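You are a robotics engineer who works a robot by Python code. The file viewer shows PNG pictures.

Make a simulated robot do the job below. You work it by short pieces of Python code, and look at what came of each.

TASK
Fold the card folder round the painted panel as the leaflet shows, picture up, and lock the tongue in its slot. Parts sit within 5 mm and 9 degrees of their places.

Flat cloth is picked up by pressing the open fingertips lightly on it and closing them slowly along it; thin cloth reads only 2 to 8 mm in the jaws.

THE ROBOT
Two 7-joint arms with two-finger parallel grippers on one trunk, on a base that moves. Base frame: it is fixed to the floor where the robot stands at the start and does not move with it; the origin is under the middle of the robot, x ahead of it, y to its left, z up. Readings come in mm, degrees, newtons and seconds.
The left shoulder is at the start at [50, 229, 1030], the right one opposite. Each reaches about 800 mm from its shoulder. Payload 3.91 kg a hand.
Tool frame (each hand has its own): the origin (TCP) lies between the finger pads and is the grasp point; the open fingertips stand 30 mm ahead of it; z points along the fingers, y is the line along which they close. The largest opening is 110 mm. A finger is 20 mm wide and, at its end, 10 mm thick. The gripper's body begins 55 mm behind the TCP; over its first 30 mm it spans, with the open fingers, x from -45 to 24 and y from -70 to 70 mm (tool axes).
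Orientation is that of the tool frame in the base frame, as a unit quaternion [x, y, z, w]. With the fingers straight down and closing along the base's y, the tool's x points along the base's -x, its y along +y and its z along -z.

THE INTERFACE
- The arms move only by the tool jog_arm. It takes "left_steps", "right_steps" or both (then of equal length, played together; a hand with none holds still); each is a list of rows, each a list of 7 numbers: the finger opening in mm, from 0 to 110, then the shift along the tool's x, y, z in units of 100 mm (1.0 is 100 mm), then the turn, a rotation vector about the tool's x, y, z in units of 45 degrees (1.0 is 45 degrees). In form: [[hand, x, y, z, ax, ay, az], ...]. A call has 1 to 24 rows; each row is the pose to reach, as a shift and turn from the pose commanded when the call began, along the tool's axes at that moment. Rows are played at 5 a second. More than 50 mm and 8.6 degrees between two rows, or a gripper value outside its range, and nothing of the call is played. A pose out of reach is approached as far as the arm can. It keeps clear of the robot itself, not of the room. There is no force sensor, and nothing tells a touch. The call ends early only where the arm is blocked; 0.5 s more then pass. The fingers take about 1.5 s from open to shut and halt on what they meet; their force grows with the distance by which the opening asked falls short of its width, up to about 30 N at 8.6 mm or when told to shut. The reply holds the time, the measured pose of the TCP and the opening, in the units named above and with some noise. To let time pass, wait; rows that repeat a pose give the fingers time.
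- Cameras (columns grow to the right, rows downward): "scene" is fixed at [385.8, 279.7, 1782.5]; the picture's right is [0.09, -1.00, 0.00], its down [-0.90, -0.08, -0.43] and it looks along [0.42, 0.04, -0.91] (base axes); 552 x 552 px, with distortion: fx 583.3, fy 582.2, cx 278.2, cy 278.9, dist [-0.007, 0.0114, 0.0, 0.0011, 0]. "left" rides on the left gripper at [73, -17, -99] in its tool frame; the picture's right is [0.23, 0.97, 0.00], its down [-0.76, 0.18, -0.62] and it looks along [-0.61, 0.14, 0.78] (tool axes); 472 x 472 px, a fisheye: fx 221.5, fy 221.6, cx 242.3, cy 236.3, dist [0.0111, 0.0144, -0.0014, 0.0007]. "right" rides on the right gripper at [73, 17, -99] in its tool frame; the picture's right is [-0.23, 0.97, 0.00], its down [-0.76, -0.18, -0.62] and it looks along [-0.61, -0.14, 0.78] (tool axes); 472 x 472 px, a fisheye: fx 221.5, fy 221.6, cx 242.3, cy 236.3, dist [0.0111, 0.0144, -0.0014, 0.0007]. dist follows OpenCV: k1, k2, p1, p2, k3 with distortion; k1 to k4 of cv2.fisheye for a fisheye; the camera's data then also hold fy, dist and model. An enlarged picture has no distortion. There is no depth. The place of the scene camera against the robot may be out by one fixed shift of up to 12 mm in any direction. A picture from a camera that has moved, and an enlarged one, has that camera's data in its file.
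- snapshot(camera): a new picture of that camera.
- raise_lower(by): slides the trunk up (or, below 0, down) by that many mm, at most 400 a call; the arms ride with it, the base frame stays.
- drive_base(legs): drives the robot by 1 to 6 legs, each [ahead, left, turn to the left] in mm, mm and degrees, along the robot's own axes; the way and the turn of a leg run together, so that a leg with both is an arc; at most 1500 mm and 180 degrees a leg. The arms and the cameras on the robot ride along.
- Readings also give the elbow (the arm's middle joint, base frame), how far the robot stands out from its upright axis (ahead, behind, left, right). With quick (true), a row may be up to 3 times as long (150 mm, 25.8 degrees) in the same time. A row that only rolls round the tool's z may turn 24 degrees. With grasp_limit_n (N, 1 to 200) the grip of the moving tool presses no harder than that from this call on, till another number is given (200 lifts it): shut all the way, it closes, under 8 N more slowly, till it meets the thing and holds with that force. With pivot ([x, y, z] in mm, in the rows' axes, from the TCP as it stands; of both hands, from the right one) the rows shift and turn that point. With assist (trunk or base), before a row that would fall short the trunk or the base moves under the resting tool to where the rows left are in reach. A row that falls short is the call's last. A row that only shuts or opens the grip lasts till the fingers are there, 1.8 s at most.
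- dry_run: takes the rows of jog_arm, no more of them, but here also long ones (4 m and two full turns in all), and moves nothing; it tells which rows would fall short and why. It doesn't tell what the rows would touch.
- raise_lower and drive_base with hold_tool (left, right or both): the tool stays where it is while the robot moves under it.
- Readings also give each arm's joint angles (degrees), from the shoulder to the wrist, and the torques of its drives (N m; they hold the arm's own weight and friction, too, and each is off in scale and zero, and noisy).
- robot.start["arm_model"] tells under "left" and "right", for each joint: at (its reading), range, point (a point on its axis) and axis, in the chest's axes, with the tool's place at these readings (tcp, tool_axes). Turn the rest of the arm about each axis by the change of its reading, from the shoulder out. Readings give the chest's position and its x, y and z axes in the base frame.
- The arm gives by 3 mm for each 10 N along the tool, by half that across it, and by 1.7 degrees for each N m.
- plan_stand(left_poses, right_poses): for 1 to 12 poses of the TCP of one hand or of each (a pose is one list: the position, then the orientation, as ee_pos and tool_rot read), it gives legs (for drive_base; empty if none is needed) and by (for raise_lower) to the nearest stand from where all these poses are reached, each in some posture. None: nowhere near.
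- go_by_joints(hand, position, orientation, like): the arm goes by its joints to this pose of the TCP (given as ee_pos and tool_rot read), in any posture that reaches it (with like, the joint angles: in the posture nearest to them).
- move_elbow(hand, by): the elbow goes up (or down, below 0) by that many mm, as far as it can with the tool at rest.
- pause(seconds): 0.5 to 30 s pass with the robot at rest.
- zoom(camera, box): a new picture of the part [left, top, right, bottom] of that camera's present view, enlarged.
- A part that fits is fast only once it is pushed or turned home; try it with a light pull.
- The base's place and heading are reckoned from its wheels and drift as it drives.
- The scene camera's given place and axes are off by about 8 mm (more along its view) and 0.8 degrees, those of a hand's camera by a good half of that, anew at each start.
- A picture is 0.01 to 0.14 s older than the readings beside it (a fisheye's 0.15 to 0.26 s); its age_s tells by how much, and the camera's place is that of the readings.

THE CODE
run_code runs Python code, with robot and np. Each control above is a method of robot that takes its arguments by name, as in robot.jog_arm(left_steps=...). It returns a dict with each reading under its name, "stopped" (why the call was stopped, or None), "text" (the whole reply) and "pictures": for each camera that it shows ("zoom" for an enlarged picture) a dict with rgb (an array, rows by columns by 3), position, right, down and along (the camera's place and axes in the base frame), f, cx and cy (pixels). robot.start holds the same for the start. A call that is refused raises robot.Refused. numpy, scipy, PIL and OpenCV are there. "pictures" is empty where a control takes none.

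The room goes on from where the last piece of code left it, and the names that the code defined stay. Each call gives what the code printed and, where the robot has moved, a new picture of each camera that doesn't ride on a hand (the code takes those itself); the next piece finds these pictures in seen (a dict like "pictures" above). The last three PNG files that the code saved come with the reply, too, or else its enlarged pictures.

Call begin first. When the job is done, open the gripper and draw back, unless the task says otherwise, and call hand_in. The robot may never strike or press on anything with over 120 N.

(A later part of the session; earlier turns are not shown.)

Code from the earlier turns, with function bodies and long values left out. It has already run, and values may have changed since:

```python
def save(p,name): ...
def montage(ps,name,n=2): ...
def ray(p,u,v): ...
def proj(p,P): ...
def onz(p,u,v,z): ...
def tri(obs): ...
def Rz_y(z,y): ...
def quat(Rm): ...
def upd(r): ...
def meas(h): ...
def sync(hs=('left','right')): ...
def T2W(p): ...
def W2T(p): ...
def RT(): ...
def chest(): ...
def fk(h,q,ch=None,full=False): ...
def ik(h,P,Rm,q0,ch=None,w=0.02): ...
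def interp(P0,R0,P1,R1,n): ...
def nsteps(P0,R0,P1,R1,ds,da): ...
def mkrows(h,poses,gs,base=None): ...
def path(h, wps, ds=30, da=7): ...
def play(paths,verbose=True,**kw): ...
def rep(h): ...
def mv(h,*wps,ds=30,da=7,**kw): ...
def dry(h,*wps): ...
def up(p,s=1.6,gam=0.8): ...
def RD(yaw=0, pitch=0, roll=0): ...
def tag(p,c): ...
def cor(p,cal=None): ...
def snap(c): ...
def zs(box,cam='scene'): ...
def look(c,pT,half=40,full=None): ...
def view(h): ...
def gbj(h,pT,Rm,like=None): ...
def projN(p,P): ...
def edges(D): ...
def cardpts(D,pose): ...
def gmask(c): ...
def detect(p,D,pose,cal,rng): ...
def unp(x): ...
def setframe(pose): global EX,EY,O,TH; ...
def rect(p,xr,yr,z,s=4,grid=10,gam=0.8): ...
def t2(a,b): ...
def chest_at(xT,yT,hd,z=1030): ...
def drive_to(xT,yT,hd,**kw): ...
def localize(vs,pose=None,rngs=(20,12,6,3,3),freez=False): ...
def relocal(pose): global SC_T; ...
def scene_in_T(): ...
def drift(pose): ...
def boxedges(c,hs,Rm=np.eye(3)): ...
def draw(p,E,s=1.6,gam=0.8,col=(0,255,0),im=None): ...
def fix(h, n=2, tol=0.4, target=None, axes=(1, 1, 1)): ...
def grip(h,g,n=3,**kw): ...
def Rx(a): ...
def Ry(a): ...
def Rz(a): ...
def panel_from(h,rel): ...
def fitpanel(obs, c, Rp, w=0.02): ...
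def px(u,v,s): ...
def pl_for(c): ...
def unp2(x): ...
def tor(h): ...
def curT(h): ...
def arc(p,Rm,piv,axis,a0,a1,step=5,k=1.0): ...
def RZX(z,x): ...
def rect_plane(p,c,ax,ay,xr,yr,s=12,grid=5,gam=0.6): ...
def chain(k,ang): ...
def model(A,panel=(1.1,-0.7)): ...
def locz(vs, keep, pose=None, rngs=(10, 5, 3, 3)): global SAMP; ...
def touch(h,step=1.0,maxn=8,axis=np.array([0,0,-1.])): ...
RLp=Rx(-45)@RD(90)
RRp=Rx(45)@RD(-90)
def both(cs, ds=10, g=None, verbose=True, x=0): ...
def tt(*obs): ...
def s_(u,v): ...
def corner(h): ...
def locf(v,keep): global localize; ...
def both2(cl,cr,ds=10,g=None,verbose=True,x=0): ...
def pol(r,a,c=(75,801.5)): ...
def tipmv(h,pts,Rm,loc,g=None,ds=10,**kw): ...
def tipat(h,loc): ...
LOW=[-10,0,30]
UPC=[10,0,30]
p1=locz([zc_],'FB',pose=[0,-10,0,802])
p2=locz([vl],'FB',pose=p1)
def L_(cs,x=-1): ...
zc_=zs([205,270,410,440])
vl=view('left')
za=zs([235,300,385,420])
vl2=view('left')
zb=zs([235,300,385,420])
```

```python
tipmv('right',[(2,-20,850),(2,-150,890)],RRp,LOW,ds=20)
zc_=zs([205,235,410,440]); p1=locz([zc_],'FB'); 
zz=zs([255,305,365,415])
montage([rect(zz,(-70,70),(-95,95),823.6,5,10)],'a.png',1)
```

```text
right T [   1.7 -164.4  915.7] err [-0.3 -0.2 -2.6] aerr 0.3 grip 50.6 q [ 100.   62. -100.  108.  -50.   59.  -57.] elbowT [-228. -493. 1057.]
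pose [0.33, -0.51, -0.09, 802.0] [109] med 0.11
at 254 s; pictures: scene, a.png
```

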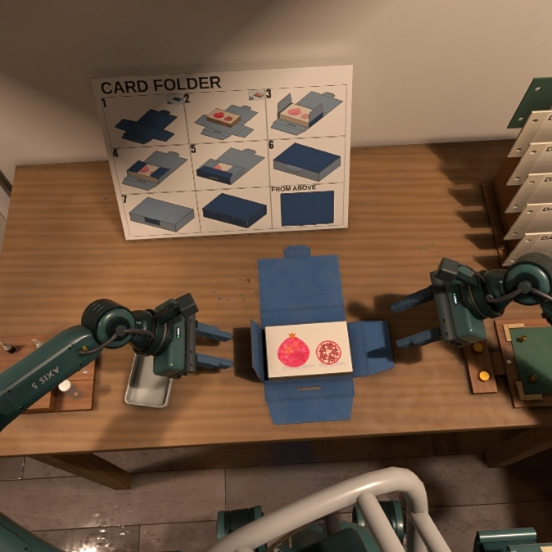

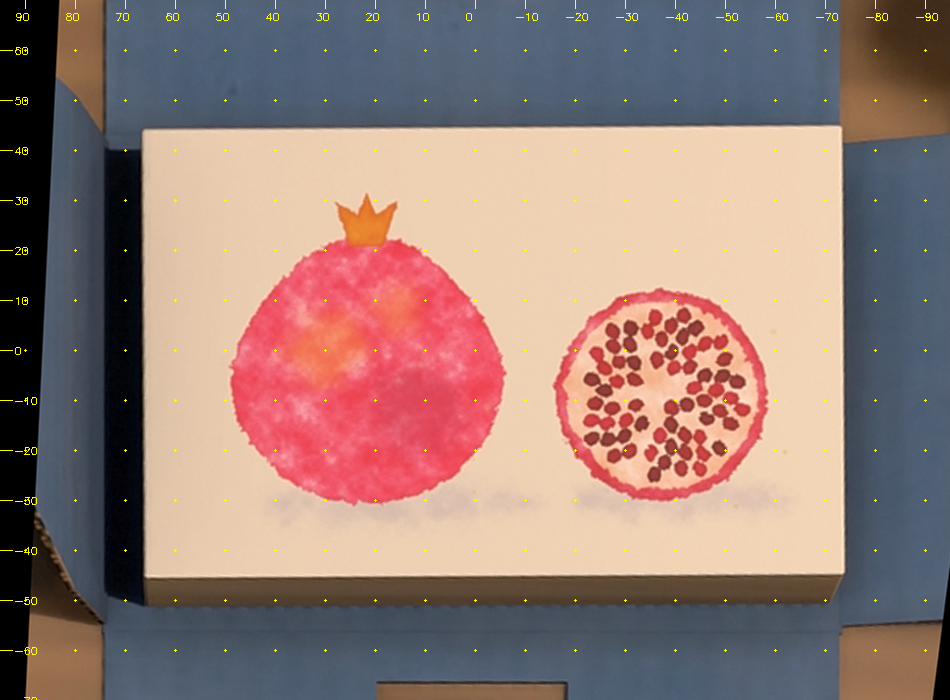

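```python
RL20=Rx(-20)@RD(90); TIP=[0,0,30]
tipmv('left',[(-1,130,900)],RLp,UPC,g=104,ds=20)
tipmv('left',[(-0.7,60,910),(-0.7,0,900),(-0.7,-2,840),(-0.7,-2,811)],RL20,TIP,ds=20)
print(tipat('left',TIP))
grip('left',0,grasp_limit_n=15)
def panelpose(show=True):
    zz=zs([255,305,365,415]); im=rect(zz,(-70,70),(-95,95),823.6,5,10)
    return im
a=panelpose()
p,Rm=curT('left'); mv('left',(p+[0,0,4],None),(p+[2.1,3.5,4],None),ds=2)
b=panelpose(); print(tipat('left',TIP))
montage([a,b],'a.png',1)
```

```text
left T [ -0.7 159.2 915.2] err [0.3 0.9 1.1] aerr 0.1 grip 103.7 q [ 103.   63. -103.  110.  -49.   56.  -55.] elbowT [-222.  498. 1062.]
left T [ -0.9   8.4 839.5] err [-0.2  0.1  0.3] aerr 0.4 grip 103.7 q [ 107.   24. -114.  103.  -71.   52.  -20.] elbowT [-100.  343. 1112.]
[ -1.   -1.8 811.3]
left T [  0.1   7.9 840.6] err [ 0.8 -0.4  1.4] aerr 0.4 grip 89.6 q [ 107.   24. -114.  103.  -70.   52.  -20.] elbowT [-100.  343. 1112.]
left T [  1.3  12.3 843.9] err [-0.1  0.5  0.7] aerr 0.4 grip 89.6 q [ 108.   25. -114.  103.  -70.   52.  -21.] elbowT [-101.  343. 1115.]
[  1.2   2.1 815.7]
at 261 s; pictures: scene, a.png
```

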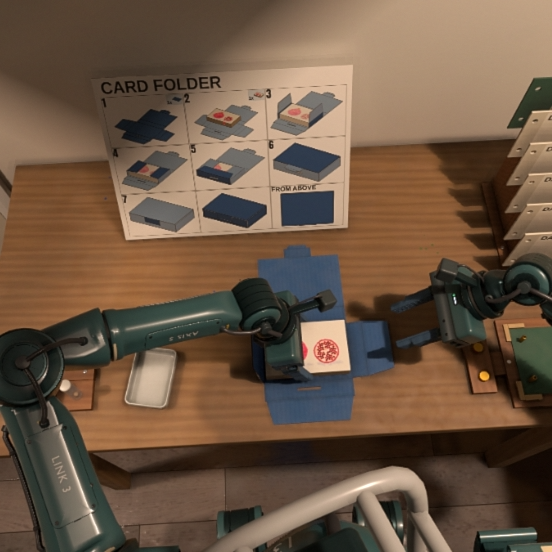

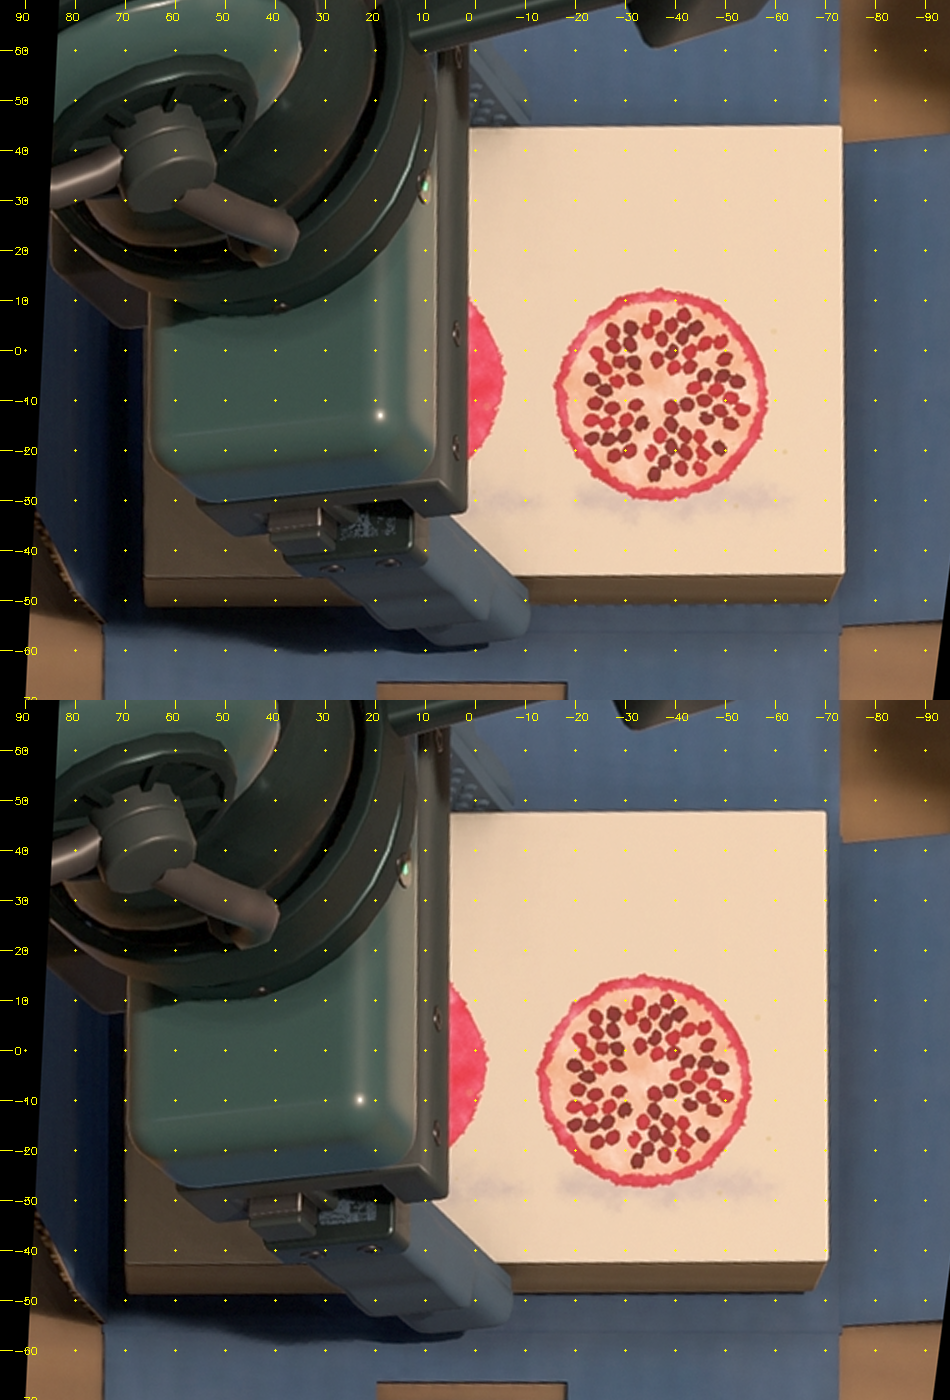

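```python
p,Rm=curT('left'); mv('left',(p+[0.2,0,-4],None),ds=2); print(touch('left',1.2,5))
def R_(cs,x=1.2,dy=-2.5): return [(x,-c[0]+dy,c[1]+0.8) for c in cs]
tipmv('right',R_([(152,850),(152,817)]),RRp,UPC,g=36,ds=15)
print(tipat('right',UPC))
vr=view('right'); pr_=locf(vr,'FB')
montage([draw(look('right',[0,-135,820],70,vr),model({'R':(16,0)},None),1.8),panelpose()],'a.png')
```

```text
left T [  1.   12.8 841.1] err [-0.6  1.   1.9] aerr 0.4 grip 89.6 q [ 107.   25. -114.  103.  -70.   52.  -20.] elbowT [-103.  344. 1113.]
[  1.6  11.8 838. ] [  1.   12.8 841. ] [10.6 -0.2  3.5 -0.5 -0.2 -0.2 -0.1]
True
right T [   2.  -183.6  830.4] err [ 0.8 -0.8 -1.5] aerr 0.3 grip 36.4 q [  89.   64. -102.  105.  -52.   53.  -67.] elbowT [-231. -493. 1029.]
[   2.  -155.4  816.1]
pose [0.4, -2.24, -0.09, 802.97] [76] med 0.06
at 265 s; pictures: scene, a.png
```

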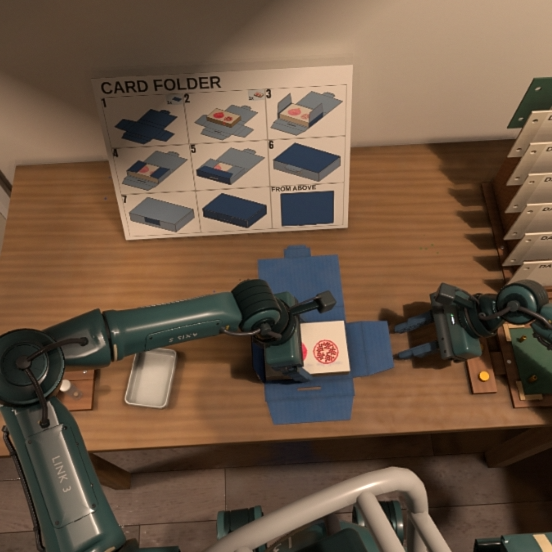

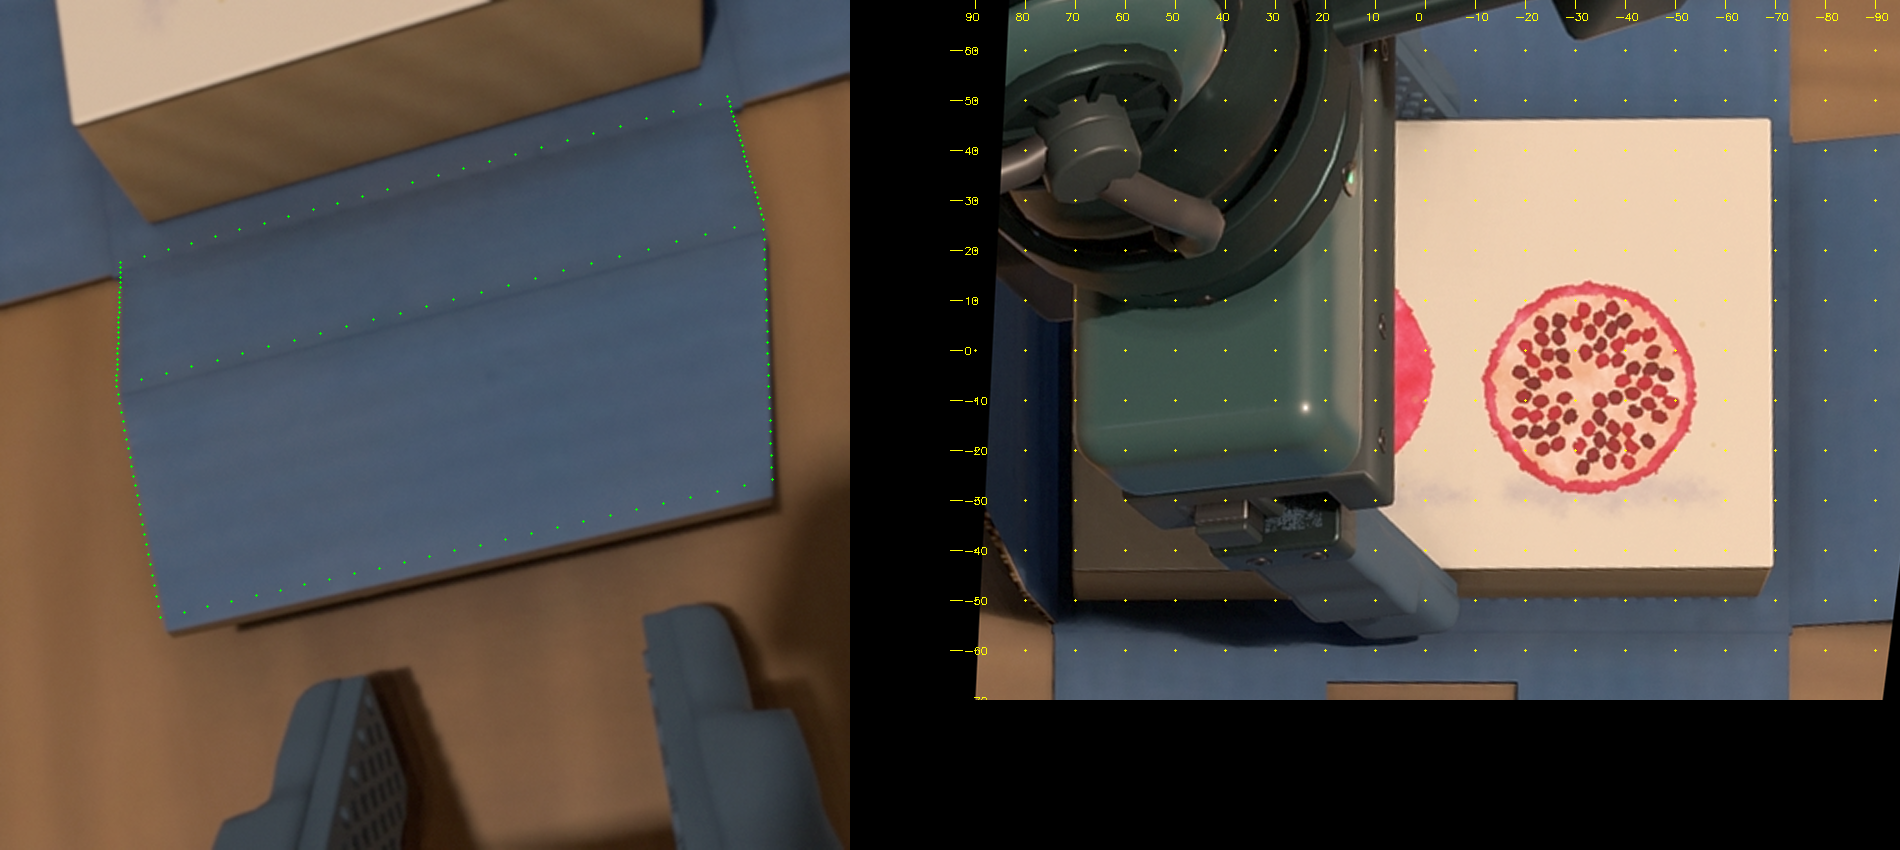

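```python
tipmv('right',R_([(145,816.5),(139,816.5)]),RRp,UPC,ds=4)
print(tipat('right',UPC))
tipmv('right',R_([pol(r,a) for r,a in zip(np.linspace(65,58,10),np.linspace(16,50,10))]),RRp,UPC)
vr=view('right'); zc_=zs([235,290,415,420])
montage([up(vr,1.8),up(zc_,1.6)],'a.png')
```

```text
right T [   1.8 -171.5  831.4] err [ 0.6 -1.7 -0. ] aerr 0.2 grip 36.4 q [  89.   62. -102.  106.  -53.   51.  -65.] elbowT [-225. -492. 1027.]
[   1.7 -143.2  817.1]
right T [   1.3 -144.4  860. ] err [ 0.1 -1.3 -0.9] aerr 0.3 grip 36.4 q [  91.   59. -100.  108.  -55.   51.  -58.] elbowT [-214. -482. 1043.]
at 269 s; pictures: scene, a.png
```

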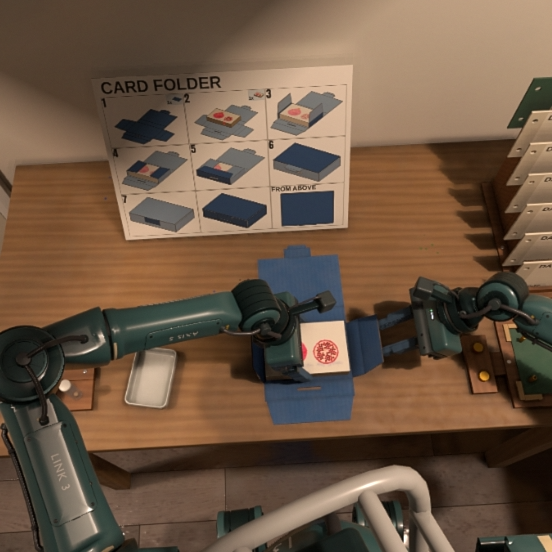

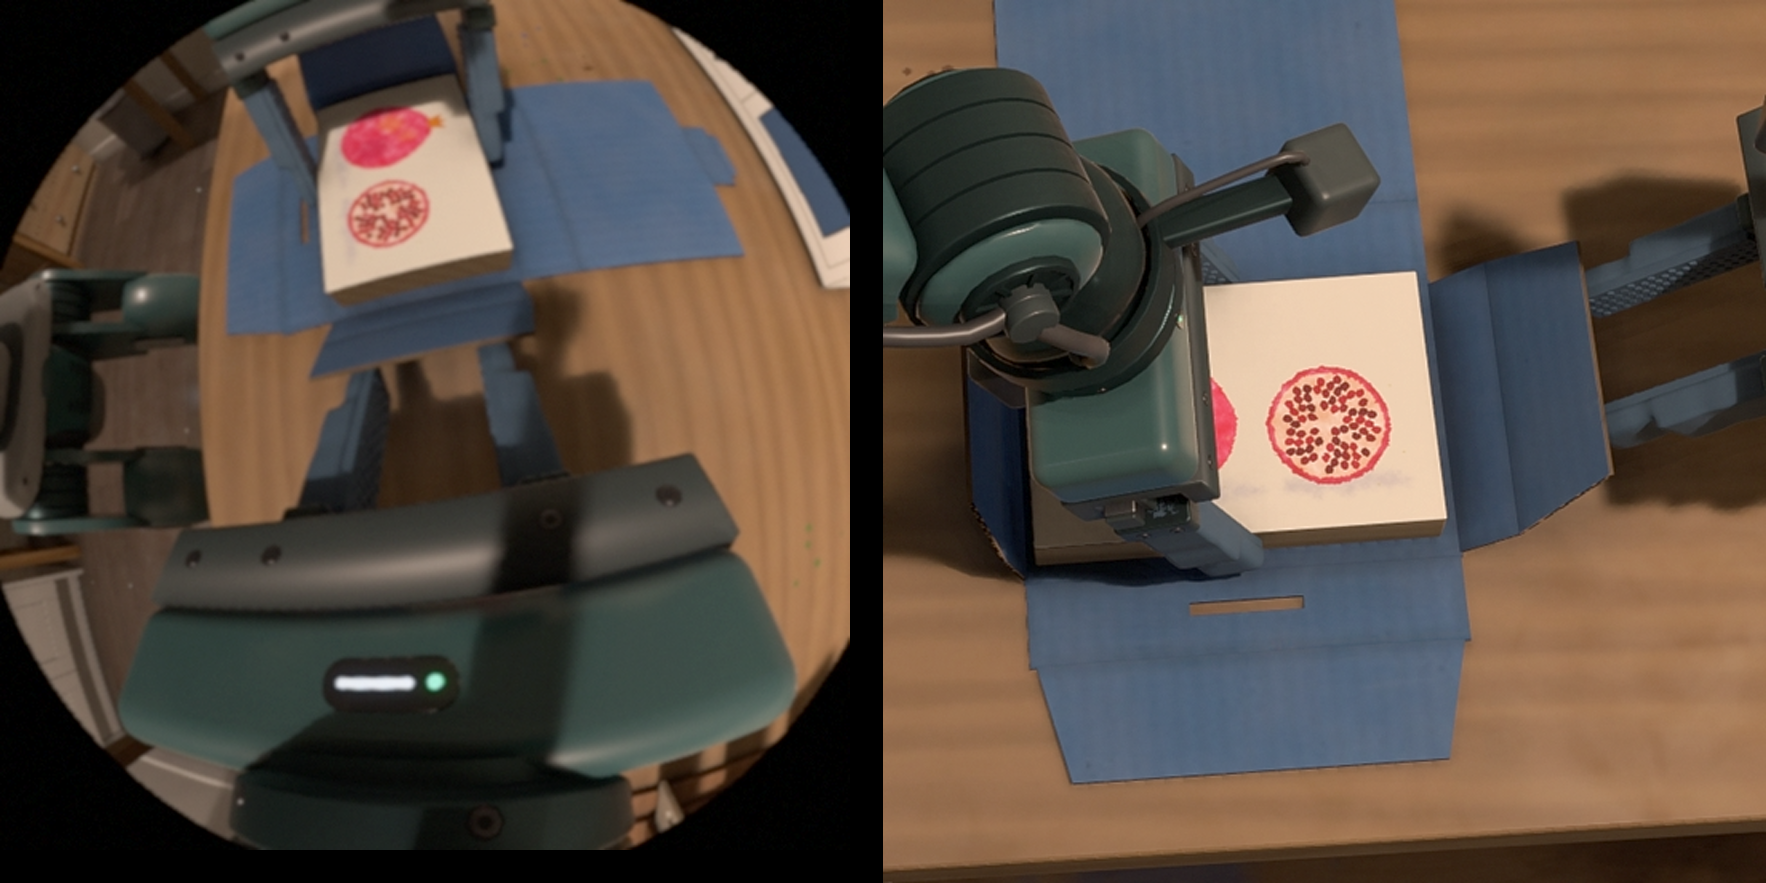

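```python
tipmv('right',R_([pol(r,a) for r,a in zip(np.linspace(57,50,14),np.linspace(54,105,14))],dy=-1.5),RRp,UPC)
upd(robot.pause(seconds=3))
vr=view('right'); za=zs([235,300,385,420])
montage([draw(vr,model({'R':(99,8)},None),1.8),draw(za,model({'R':(99,8)},None),1.6)],'a.png')
```

```text
right T [  1.  -91.9 864.2] err [-0.2 -0.  -0.5] aerr 0.3 grip 36.4 q [  91.   52. -100.  108.  -59.   46.  -50.] elbowT [-180. -460. 1044.]
at 275 s; pictures: scene, a.png
```

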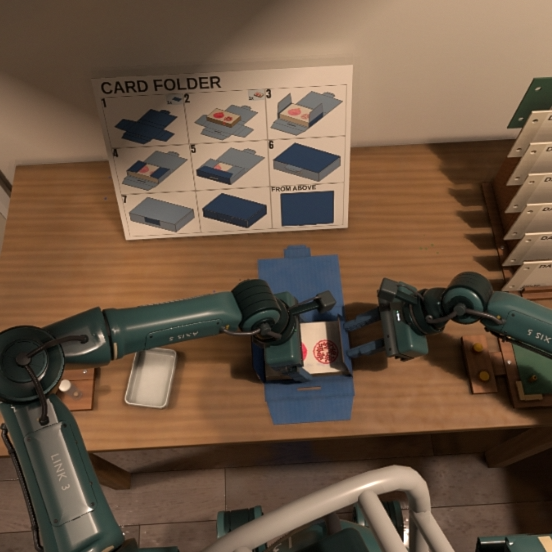

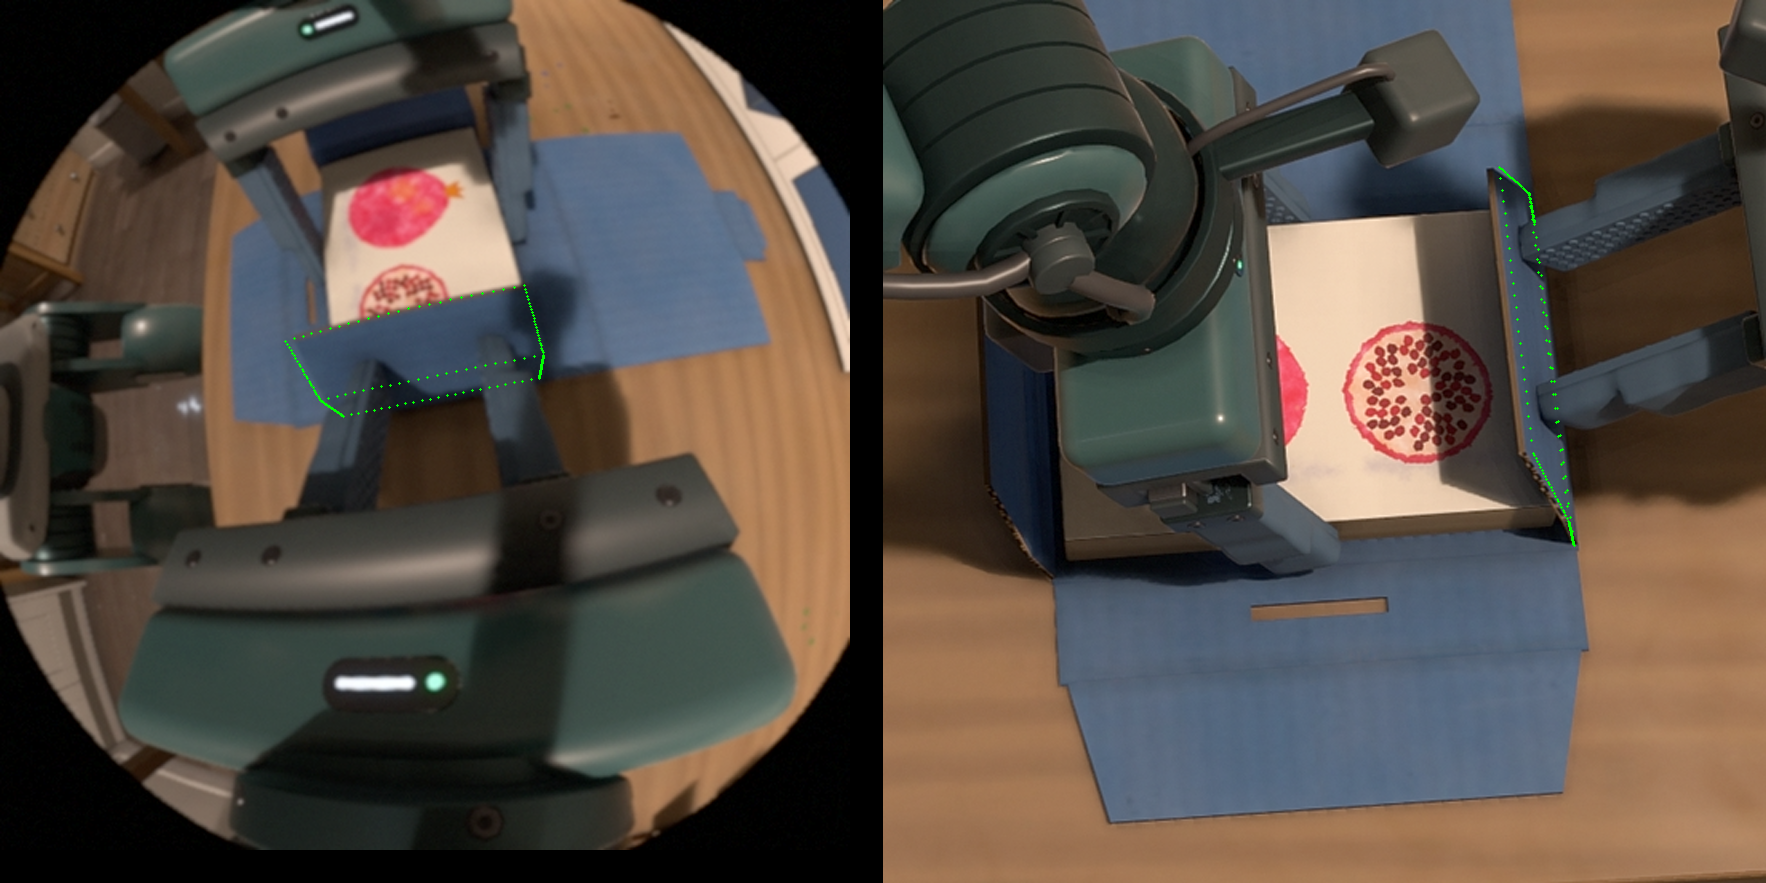

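```python
def polo(r,a,c,t=1.5):
    a_=np.radians(a); return (c[0]+r*np.cos(a_)+t*np.sin(a_),c[1]+r*np.sin(a_)-t*np.cos(a_))
c2=(70.3,828)
csC=[polo(r,a,c2) for r,a in zip(np.linspace(27,44,7),np.linspace(113,135,7))]
csD=[polo(r,a,(cy,828.2)) for r,a,cy in zip(np.linspace(24,28,11),np.linspace(139,180,11),np.linspace(70.3,73,11))]
tipmv('right',R_(csC,dy=-1.5),RRp,UPC,ds=6)
tipmv('right',R_(csD,dy=-1.5),RRp,LOW,ds=6)
print(tipat('right',LOW))
vr=view('right'); za=zs([235,300,385,420])
E=model({'R':(95,85)},None)
montage([draw(vr,E,1.8),draw(za,E,1.6)],'a.png')
```

```text
right T [  0.5 -69.1 875.4] err [-0.7  0.9  0.3] aerr 0.2 grip 36.4 q [  93.   49. -100.  109.  -61.   46.  -45.] elbowT [-169. -448. 1054.]
right T [  2.1 -60.  858.2] err [ 0.9  0.7 -0.6] aerr 0.3 grip 36.3 q [  91.   47. -101.  108.  -62.   43.  -45.] elbowT [-163. -443. 1050.]
[  2.2 -45.9 829.9]
at 280 s; pictures: scene, a.png
```

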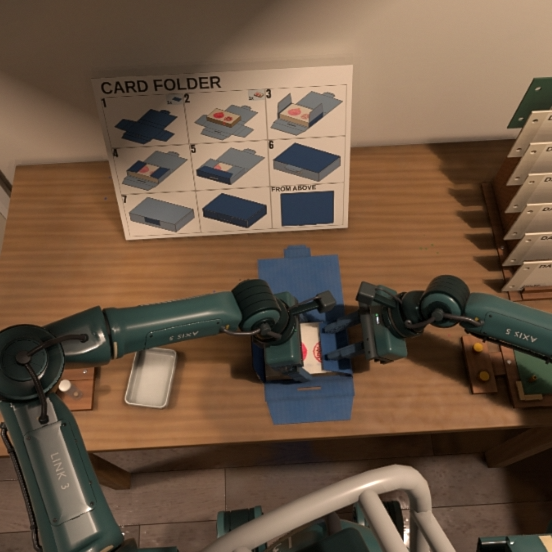

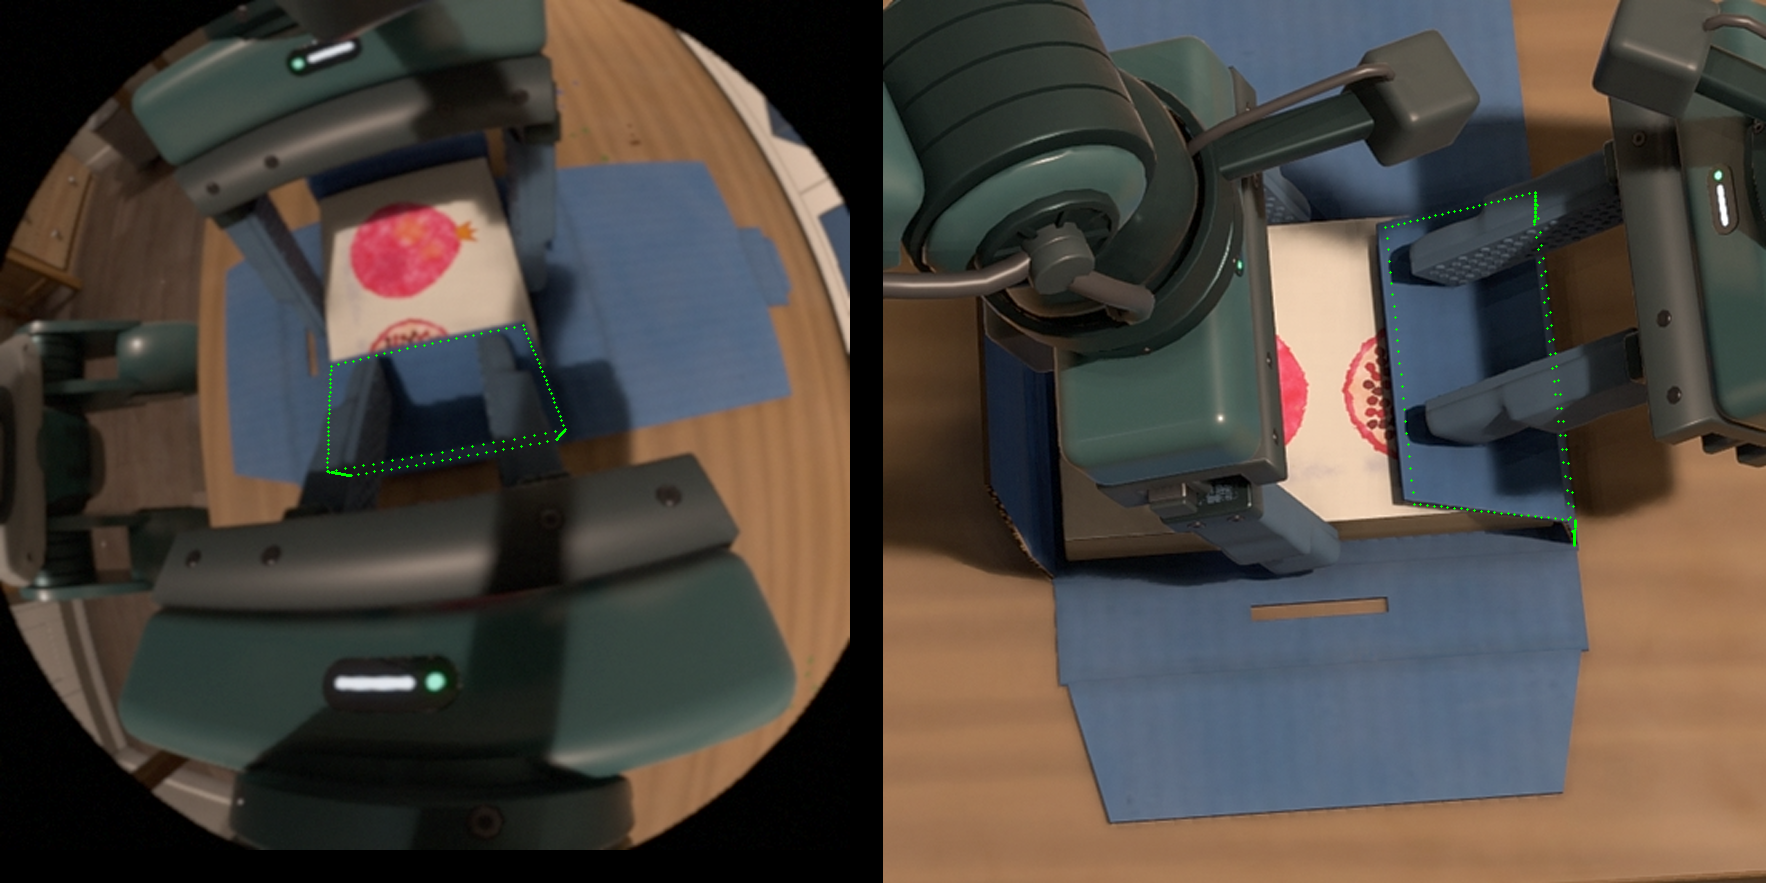

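```python
tipmv('right',R_([(47,828.5),(49.5,827)],dy=-1.5),RRp,LOW,ds=2)
print(touch('right',1.0,6)); print(tipat('right',LOW))
grip('left',104,grasp_limit_n=30)
tipmv('left',[(0,2,850),(0,10,900),(0,70,915)],RL20,TIP,ds=20)
tipmv('left',L_([(125,890),(110,862)]),RLp,UPC,g=36,ds=20)
vl=view('left'); za=zs([235,300,385,420]); p2=locz([vl],'FB'); p1=locz([zs([205,235,410,440])],'FB')
E=model({'R':(88,98),'L':(77,0)},(1.5,0.5))
montage([draw(vl,E,1.8),draw(za,E,1.6)],'a.png')
```

```text
right T [  1.9 -64.9 856.7] err [0.7 0.3 0.6] aerr 0.3 grip 36.4 q [  90.   48. -101.  108.  -62.   43.  -46.] elbowT [-163. -444. 1047.]
[  1.2 -65.1 855.1] [  1.  -66.4 855.6] [11.   1.8  4.9  0.6  0.3 -0.2 -0. ]
[  1.2 -65.1 854.1] [  2.3 -65.3 855.4] [10.2  0.9  4.4  0.1  0.2 -0.1  0. ]
[  1.2 -65.1 853.1] [  2.3 -65.1 855.3] [ 9.3  1.8  3.6  0.3 -0.  -0.  -0. ]
True
[  2.5 -50.9 827. ]
left T [  0.1  12.4 838.1] err [-1.5  0.7  0.1] aerr 0.3 grip 103.5 q [ 106.   24. -115.  103.  -72.   50.  -20.] elbowT [ -99.  344. 1117.]
left T [ -0.9  81.2 944.6] err [-0.9  0.9  1.4] aerr 0.3 grip 103.5 q [ 116.   38. -108.  107.  -62.   65.  -28.] elbowT [-145.  409. 1153.]
left T [ -0.6 138.6 876.5] err [0.4 0.3 1.4] aerr 0.2 grip 36.4 q [  97.   59. -106.  110.  -53.   48.  -56.] elbowT [-203.  489. 1065.]
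pose [0.28, 2.14, 0.06, 802.0] [108] med 0.31
pose [0.38, -0.47, -0.09, 802.0] [107] med 0.11
at 288 s; pictures: scene, a.png
```

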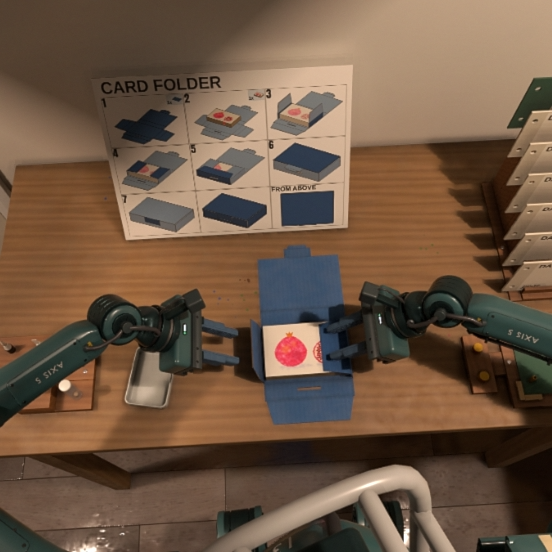

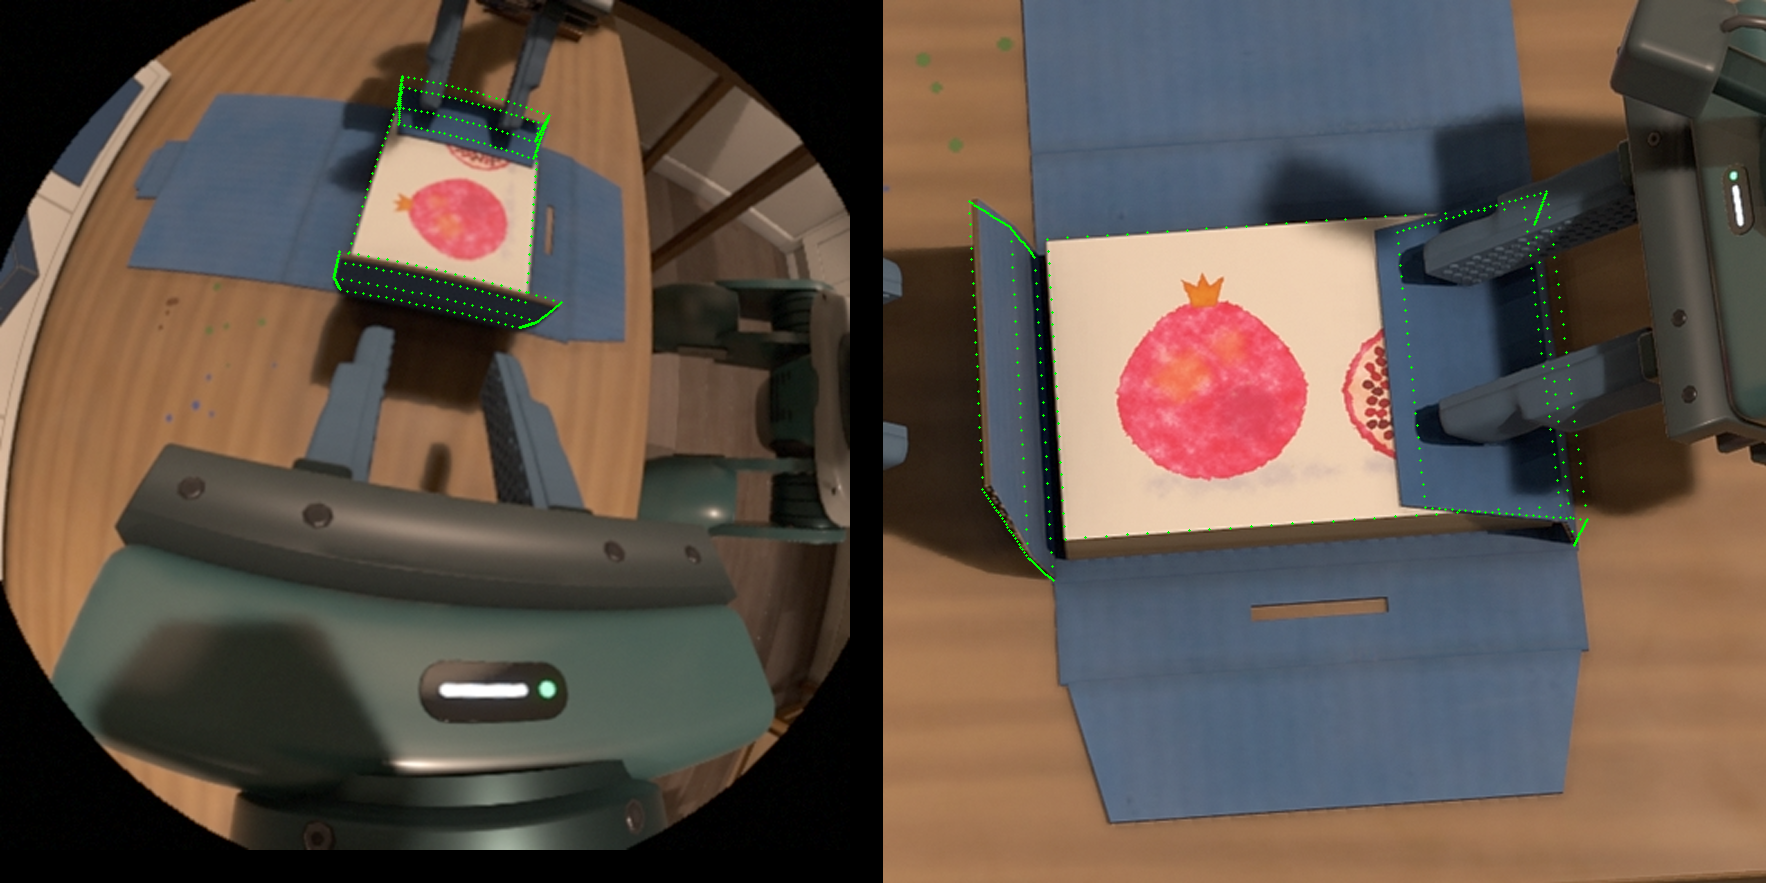

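```python
def L_(cs,x=0,dy=1.0): return [(x,c[0]+dy,c[1]-1.2) for c in cs]
tipmv('left',L_([pol(64,a) for a in np.arange(70,106,4)]),RLp,UPC,ds=6)
c2=(71,828)
csC=[polo(r,a,c2) for r,a in zip(np.linspace(38,44,7),np.linspace(113,135,7))]
csD=[polo(r,a,(cy,828.2)) for r,a,cy in zip(np.linspace(24,28,11),np.linspace(139,180,11),np.linspace(71,75,11))]
tipmv('left',L_(csC),RLp,UPC,ds=6)
tipmv('left',L_(csD+[(49,828)]),RLp,LOW,ds=6)
print(touch('left',1.0,6)); print(tipat('left',LOW))
upd(robot.pause(seconds=5))
za=zs([235,300,385,420])
E=model({'R':(98,88),'L':(98,88)},(1.5,0.5))
montage([draw(za,E,1.8)],'a.png',1)
```

```text
left T [ -0.6  91.9 878. ] err [-0.6  1.   1. ] aerr 0.2 grip 36.7 q [  98.   52. -106.  110.  -56.   44.  -49.] elbowT [-170.  466. 1070.]
left T [  0.8  70.6 875. ] err [0.8 0.4 1.9] aerr 0.2 grip 36.7 q [  97.   49. -106.  110.  -58.   42.  -46.] elbowT [-161.  452. 1071.]
left T [ -0.3  64.3 856.6] err [-0.3  0.1  1.5] aerr 0.2 grip 36.3 q [  96.   47. -108.  109.  -59.   39.  -46.] elbowT [-152.  444. 1064.]
[  0.   64.1 854.1] [ -0.3  64.3 856.5] [10.1  0.1  3.7  0.7  0.  -0.2  0. ]
True
[ -0.2  50.2 828.2]
at 301 s; pictures: scene, a.png
```

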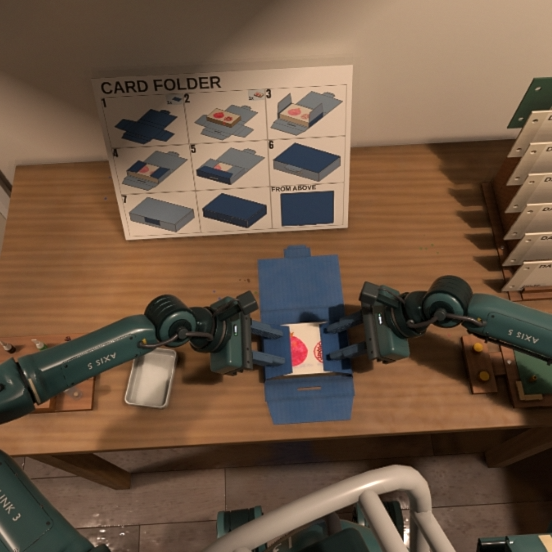

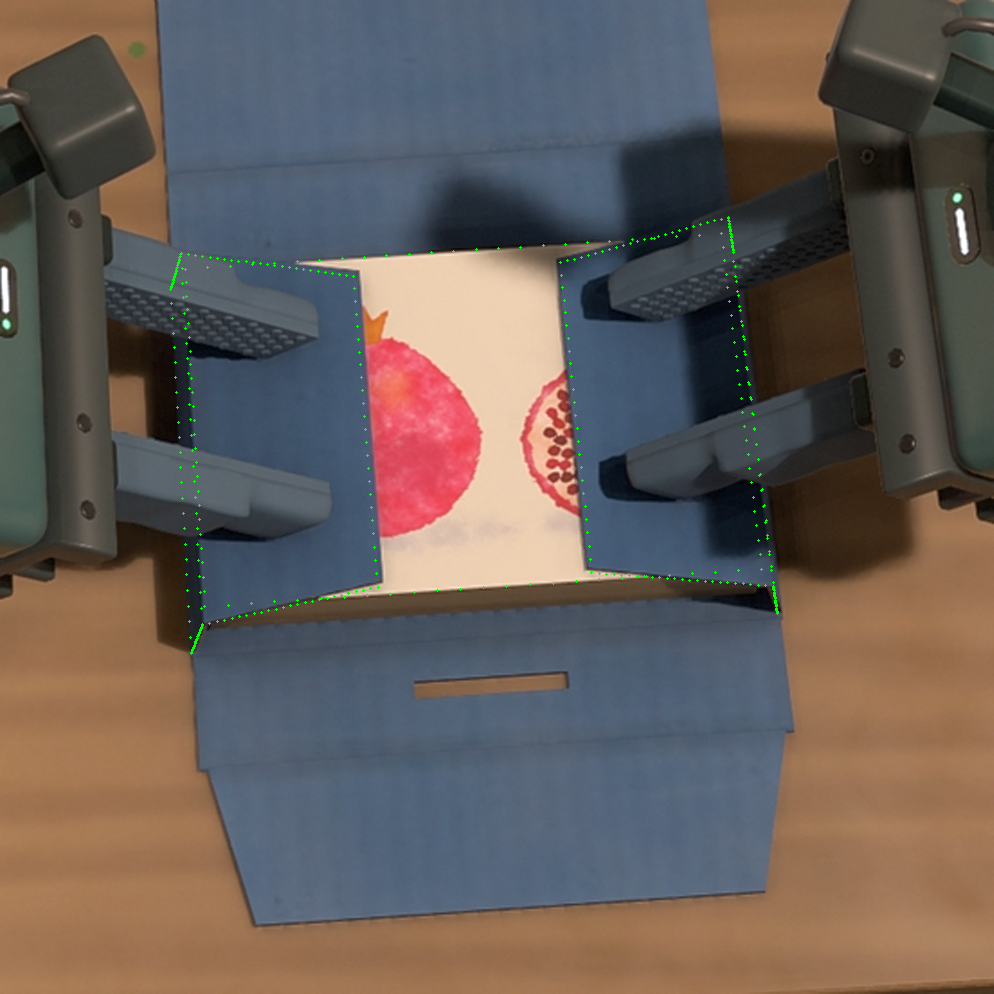

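```python
wl=[(np.array(p)-RLp@LOW,RLp) for p in [(0,52,835),(0,62,855),(0,90,880),(0,130,900)]]
wr=[(np.array(p)-RRp@LOW,RRp) for p in [(1,-53,835),(1,-63,855),(1,-90,880),(1,-130,900)]]
play({'left':path('left',wl,8),'right':path('right',wr,8)})
dry('right',([-60,-120,950],RD(-30,10)),([-110,-20,900],RD(0,35)))
mv('right',([-60,-120,950],RD(-30,10),100),([-100,-10,900],RD(0,30)))
vr=view('right'); z1=look('right',[0,0,825],100,vr); za=zs([235,300,385,420])
E=model({'R':(79,68),'L':(79,68)},(1.5,0.5))
montage([draw(z1,E,1.8),draw(za,E,1.6)],'a.png')
```

```text
left T [  1.6 145.2 928.3] err [1.6 1.1 0. ] aerr 0.2 grip 36.3 q [ 104.   60. -104.  110.  -49.   55.  -54.] elbowT [-209.  487. 1084.]
right T [   2.7 -144.1  926.4] err [ 1.7  0.1 -1.9] aerr 0.3 grip 36.4 q [ 97.  60. -96. 108. -53.  58. -53.] elbowT [-214. -488. 1067.]
every row is in reach
right T [-100.8  -11.2  899.2] err [-0.8 -1.2 -0.8] aerr 0.2 grip 100.5 q [ 114.   12. -104.  132. -104.   83.  -60.] elbowT [-103. -277. 1167.]
at 310 s; pictures: scene, a.png
```

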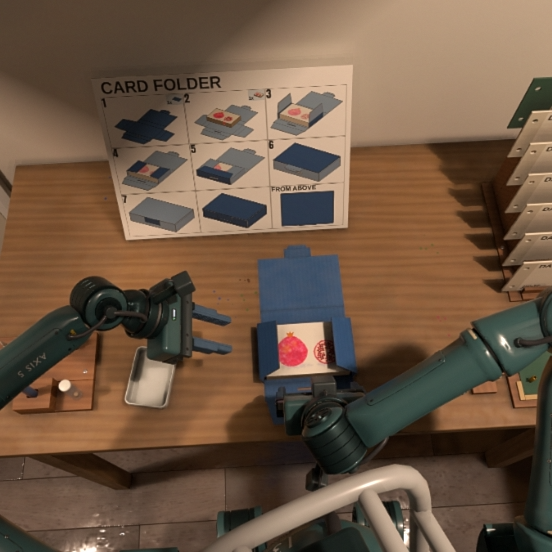

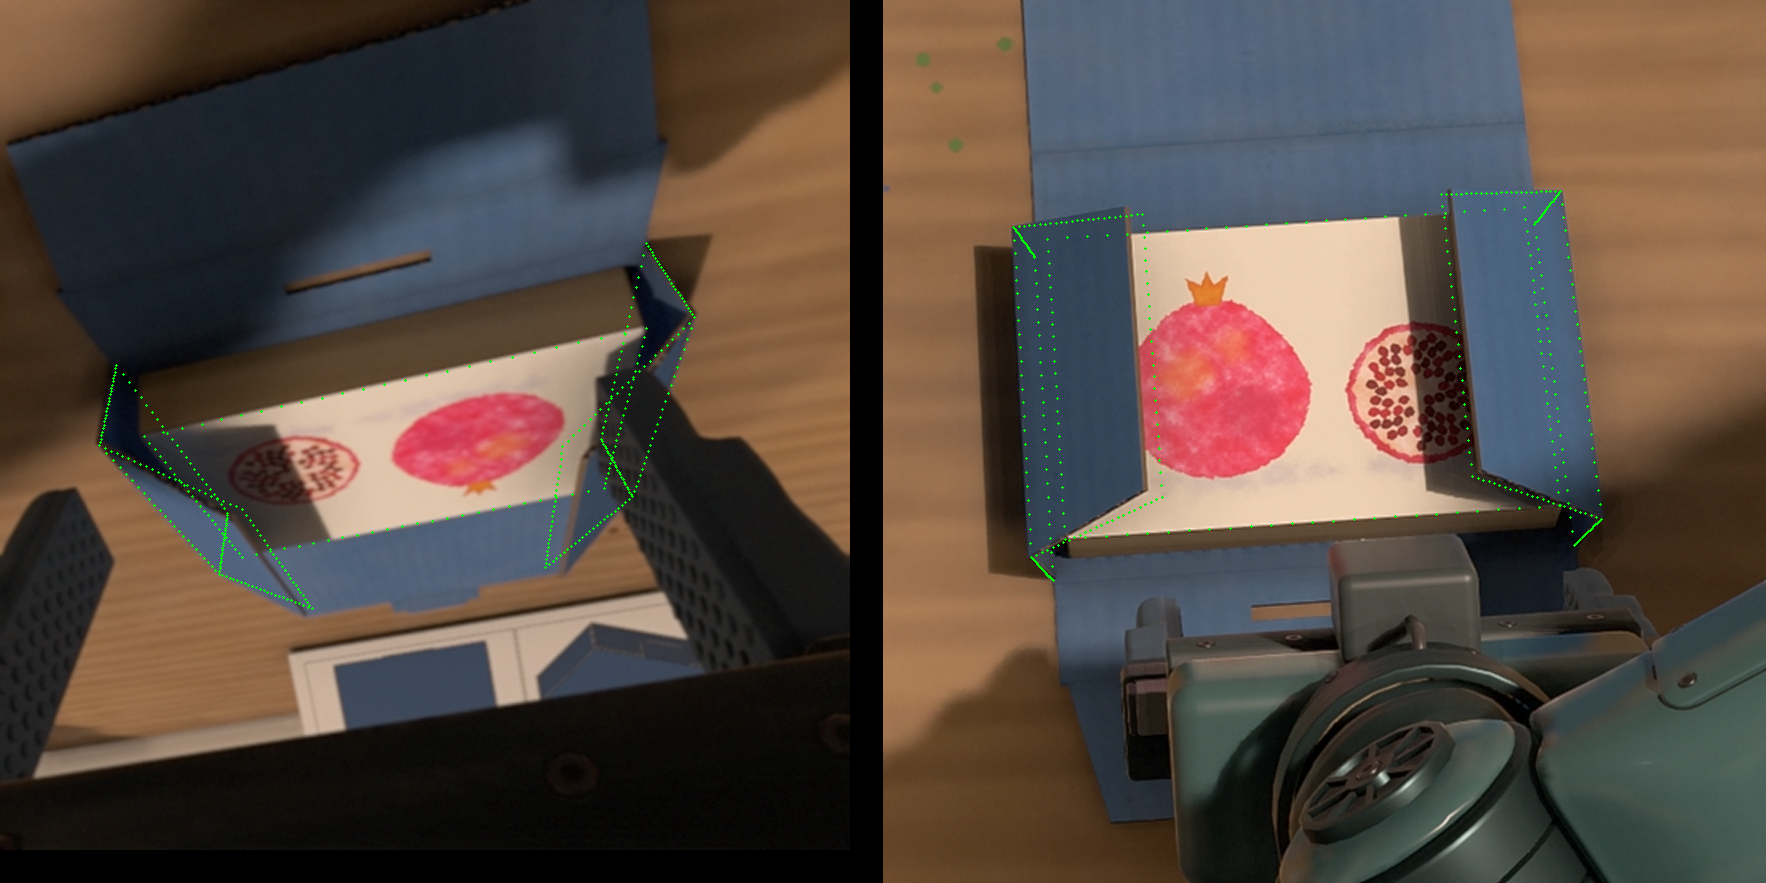

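```python
RR30=Rx(30)@RD(-90); RL30=Rx(-30)@RD(90)
mv('right',([-60,-60,950],RD(-45,10),36),(np.array([0,-20,910])-RR30@LOW,RR30))
tipmv('left',[(0,115,860),(0,100,840)],RLp,TIP,g=109,ds=15)
vl=view('left'); p2=locf(vl,'FB')
tipmv('left',[(p2[0],73+p2[1],812)],RLp,TIP,ds=10); print(tipat('left',TIP))
vl=view('left')
montage([up(vl,1.8),up(zs([235,300,385,420]),1.6)],'a.png')
```

```text
right T [  2.6 -26.1 940.7] err [ 2.6  0.3 -0.3] aerr 0.2 grip 36.5 q [101.  36. -93. 105. -68.  63. -25.] elbowT [-127. -393. 1098.]
left T [  0.2 122.4 863.2] err [0.2 1.1 2. ] aerr 0.1 grip 108.5 q [  96.   57. -106.  110.  -54.   45.  -56.] elbowT [-193.  481. 1063.]
pose [-0.14, 0.01, -0.18, 802.4] [105] med 0.07
left T [ -1.2  94.7 833.5] err [-1.   0.5  0.3] aerr 0.2 grip 108.5 q [  92.   52. -108.  109.  -58.   40.  -53.] elbowT [-174.  461. 1050.]
[ -1.2  73.5 812.3]
at 318 s; pictures: scene, a.png
```

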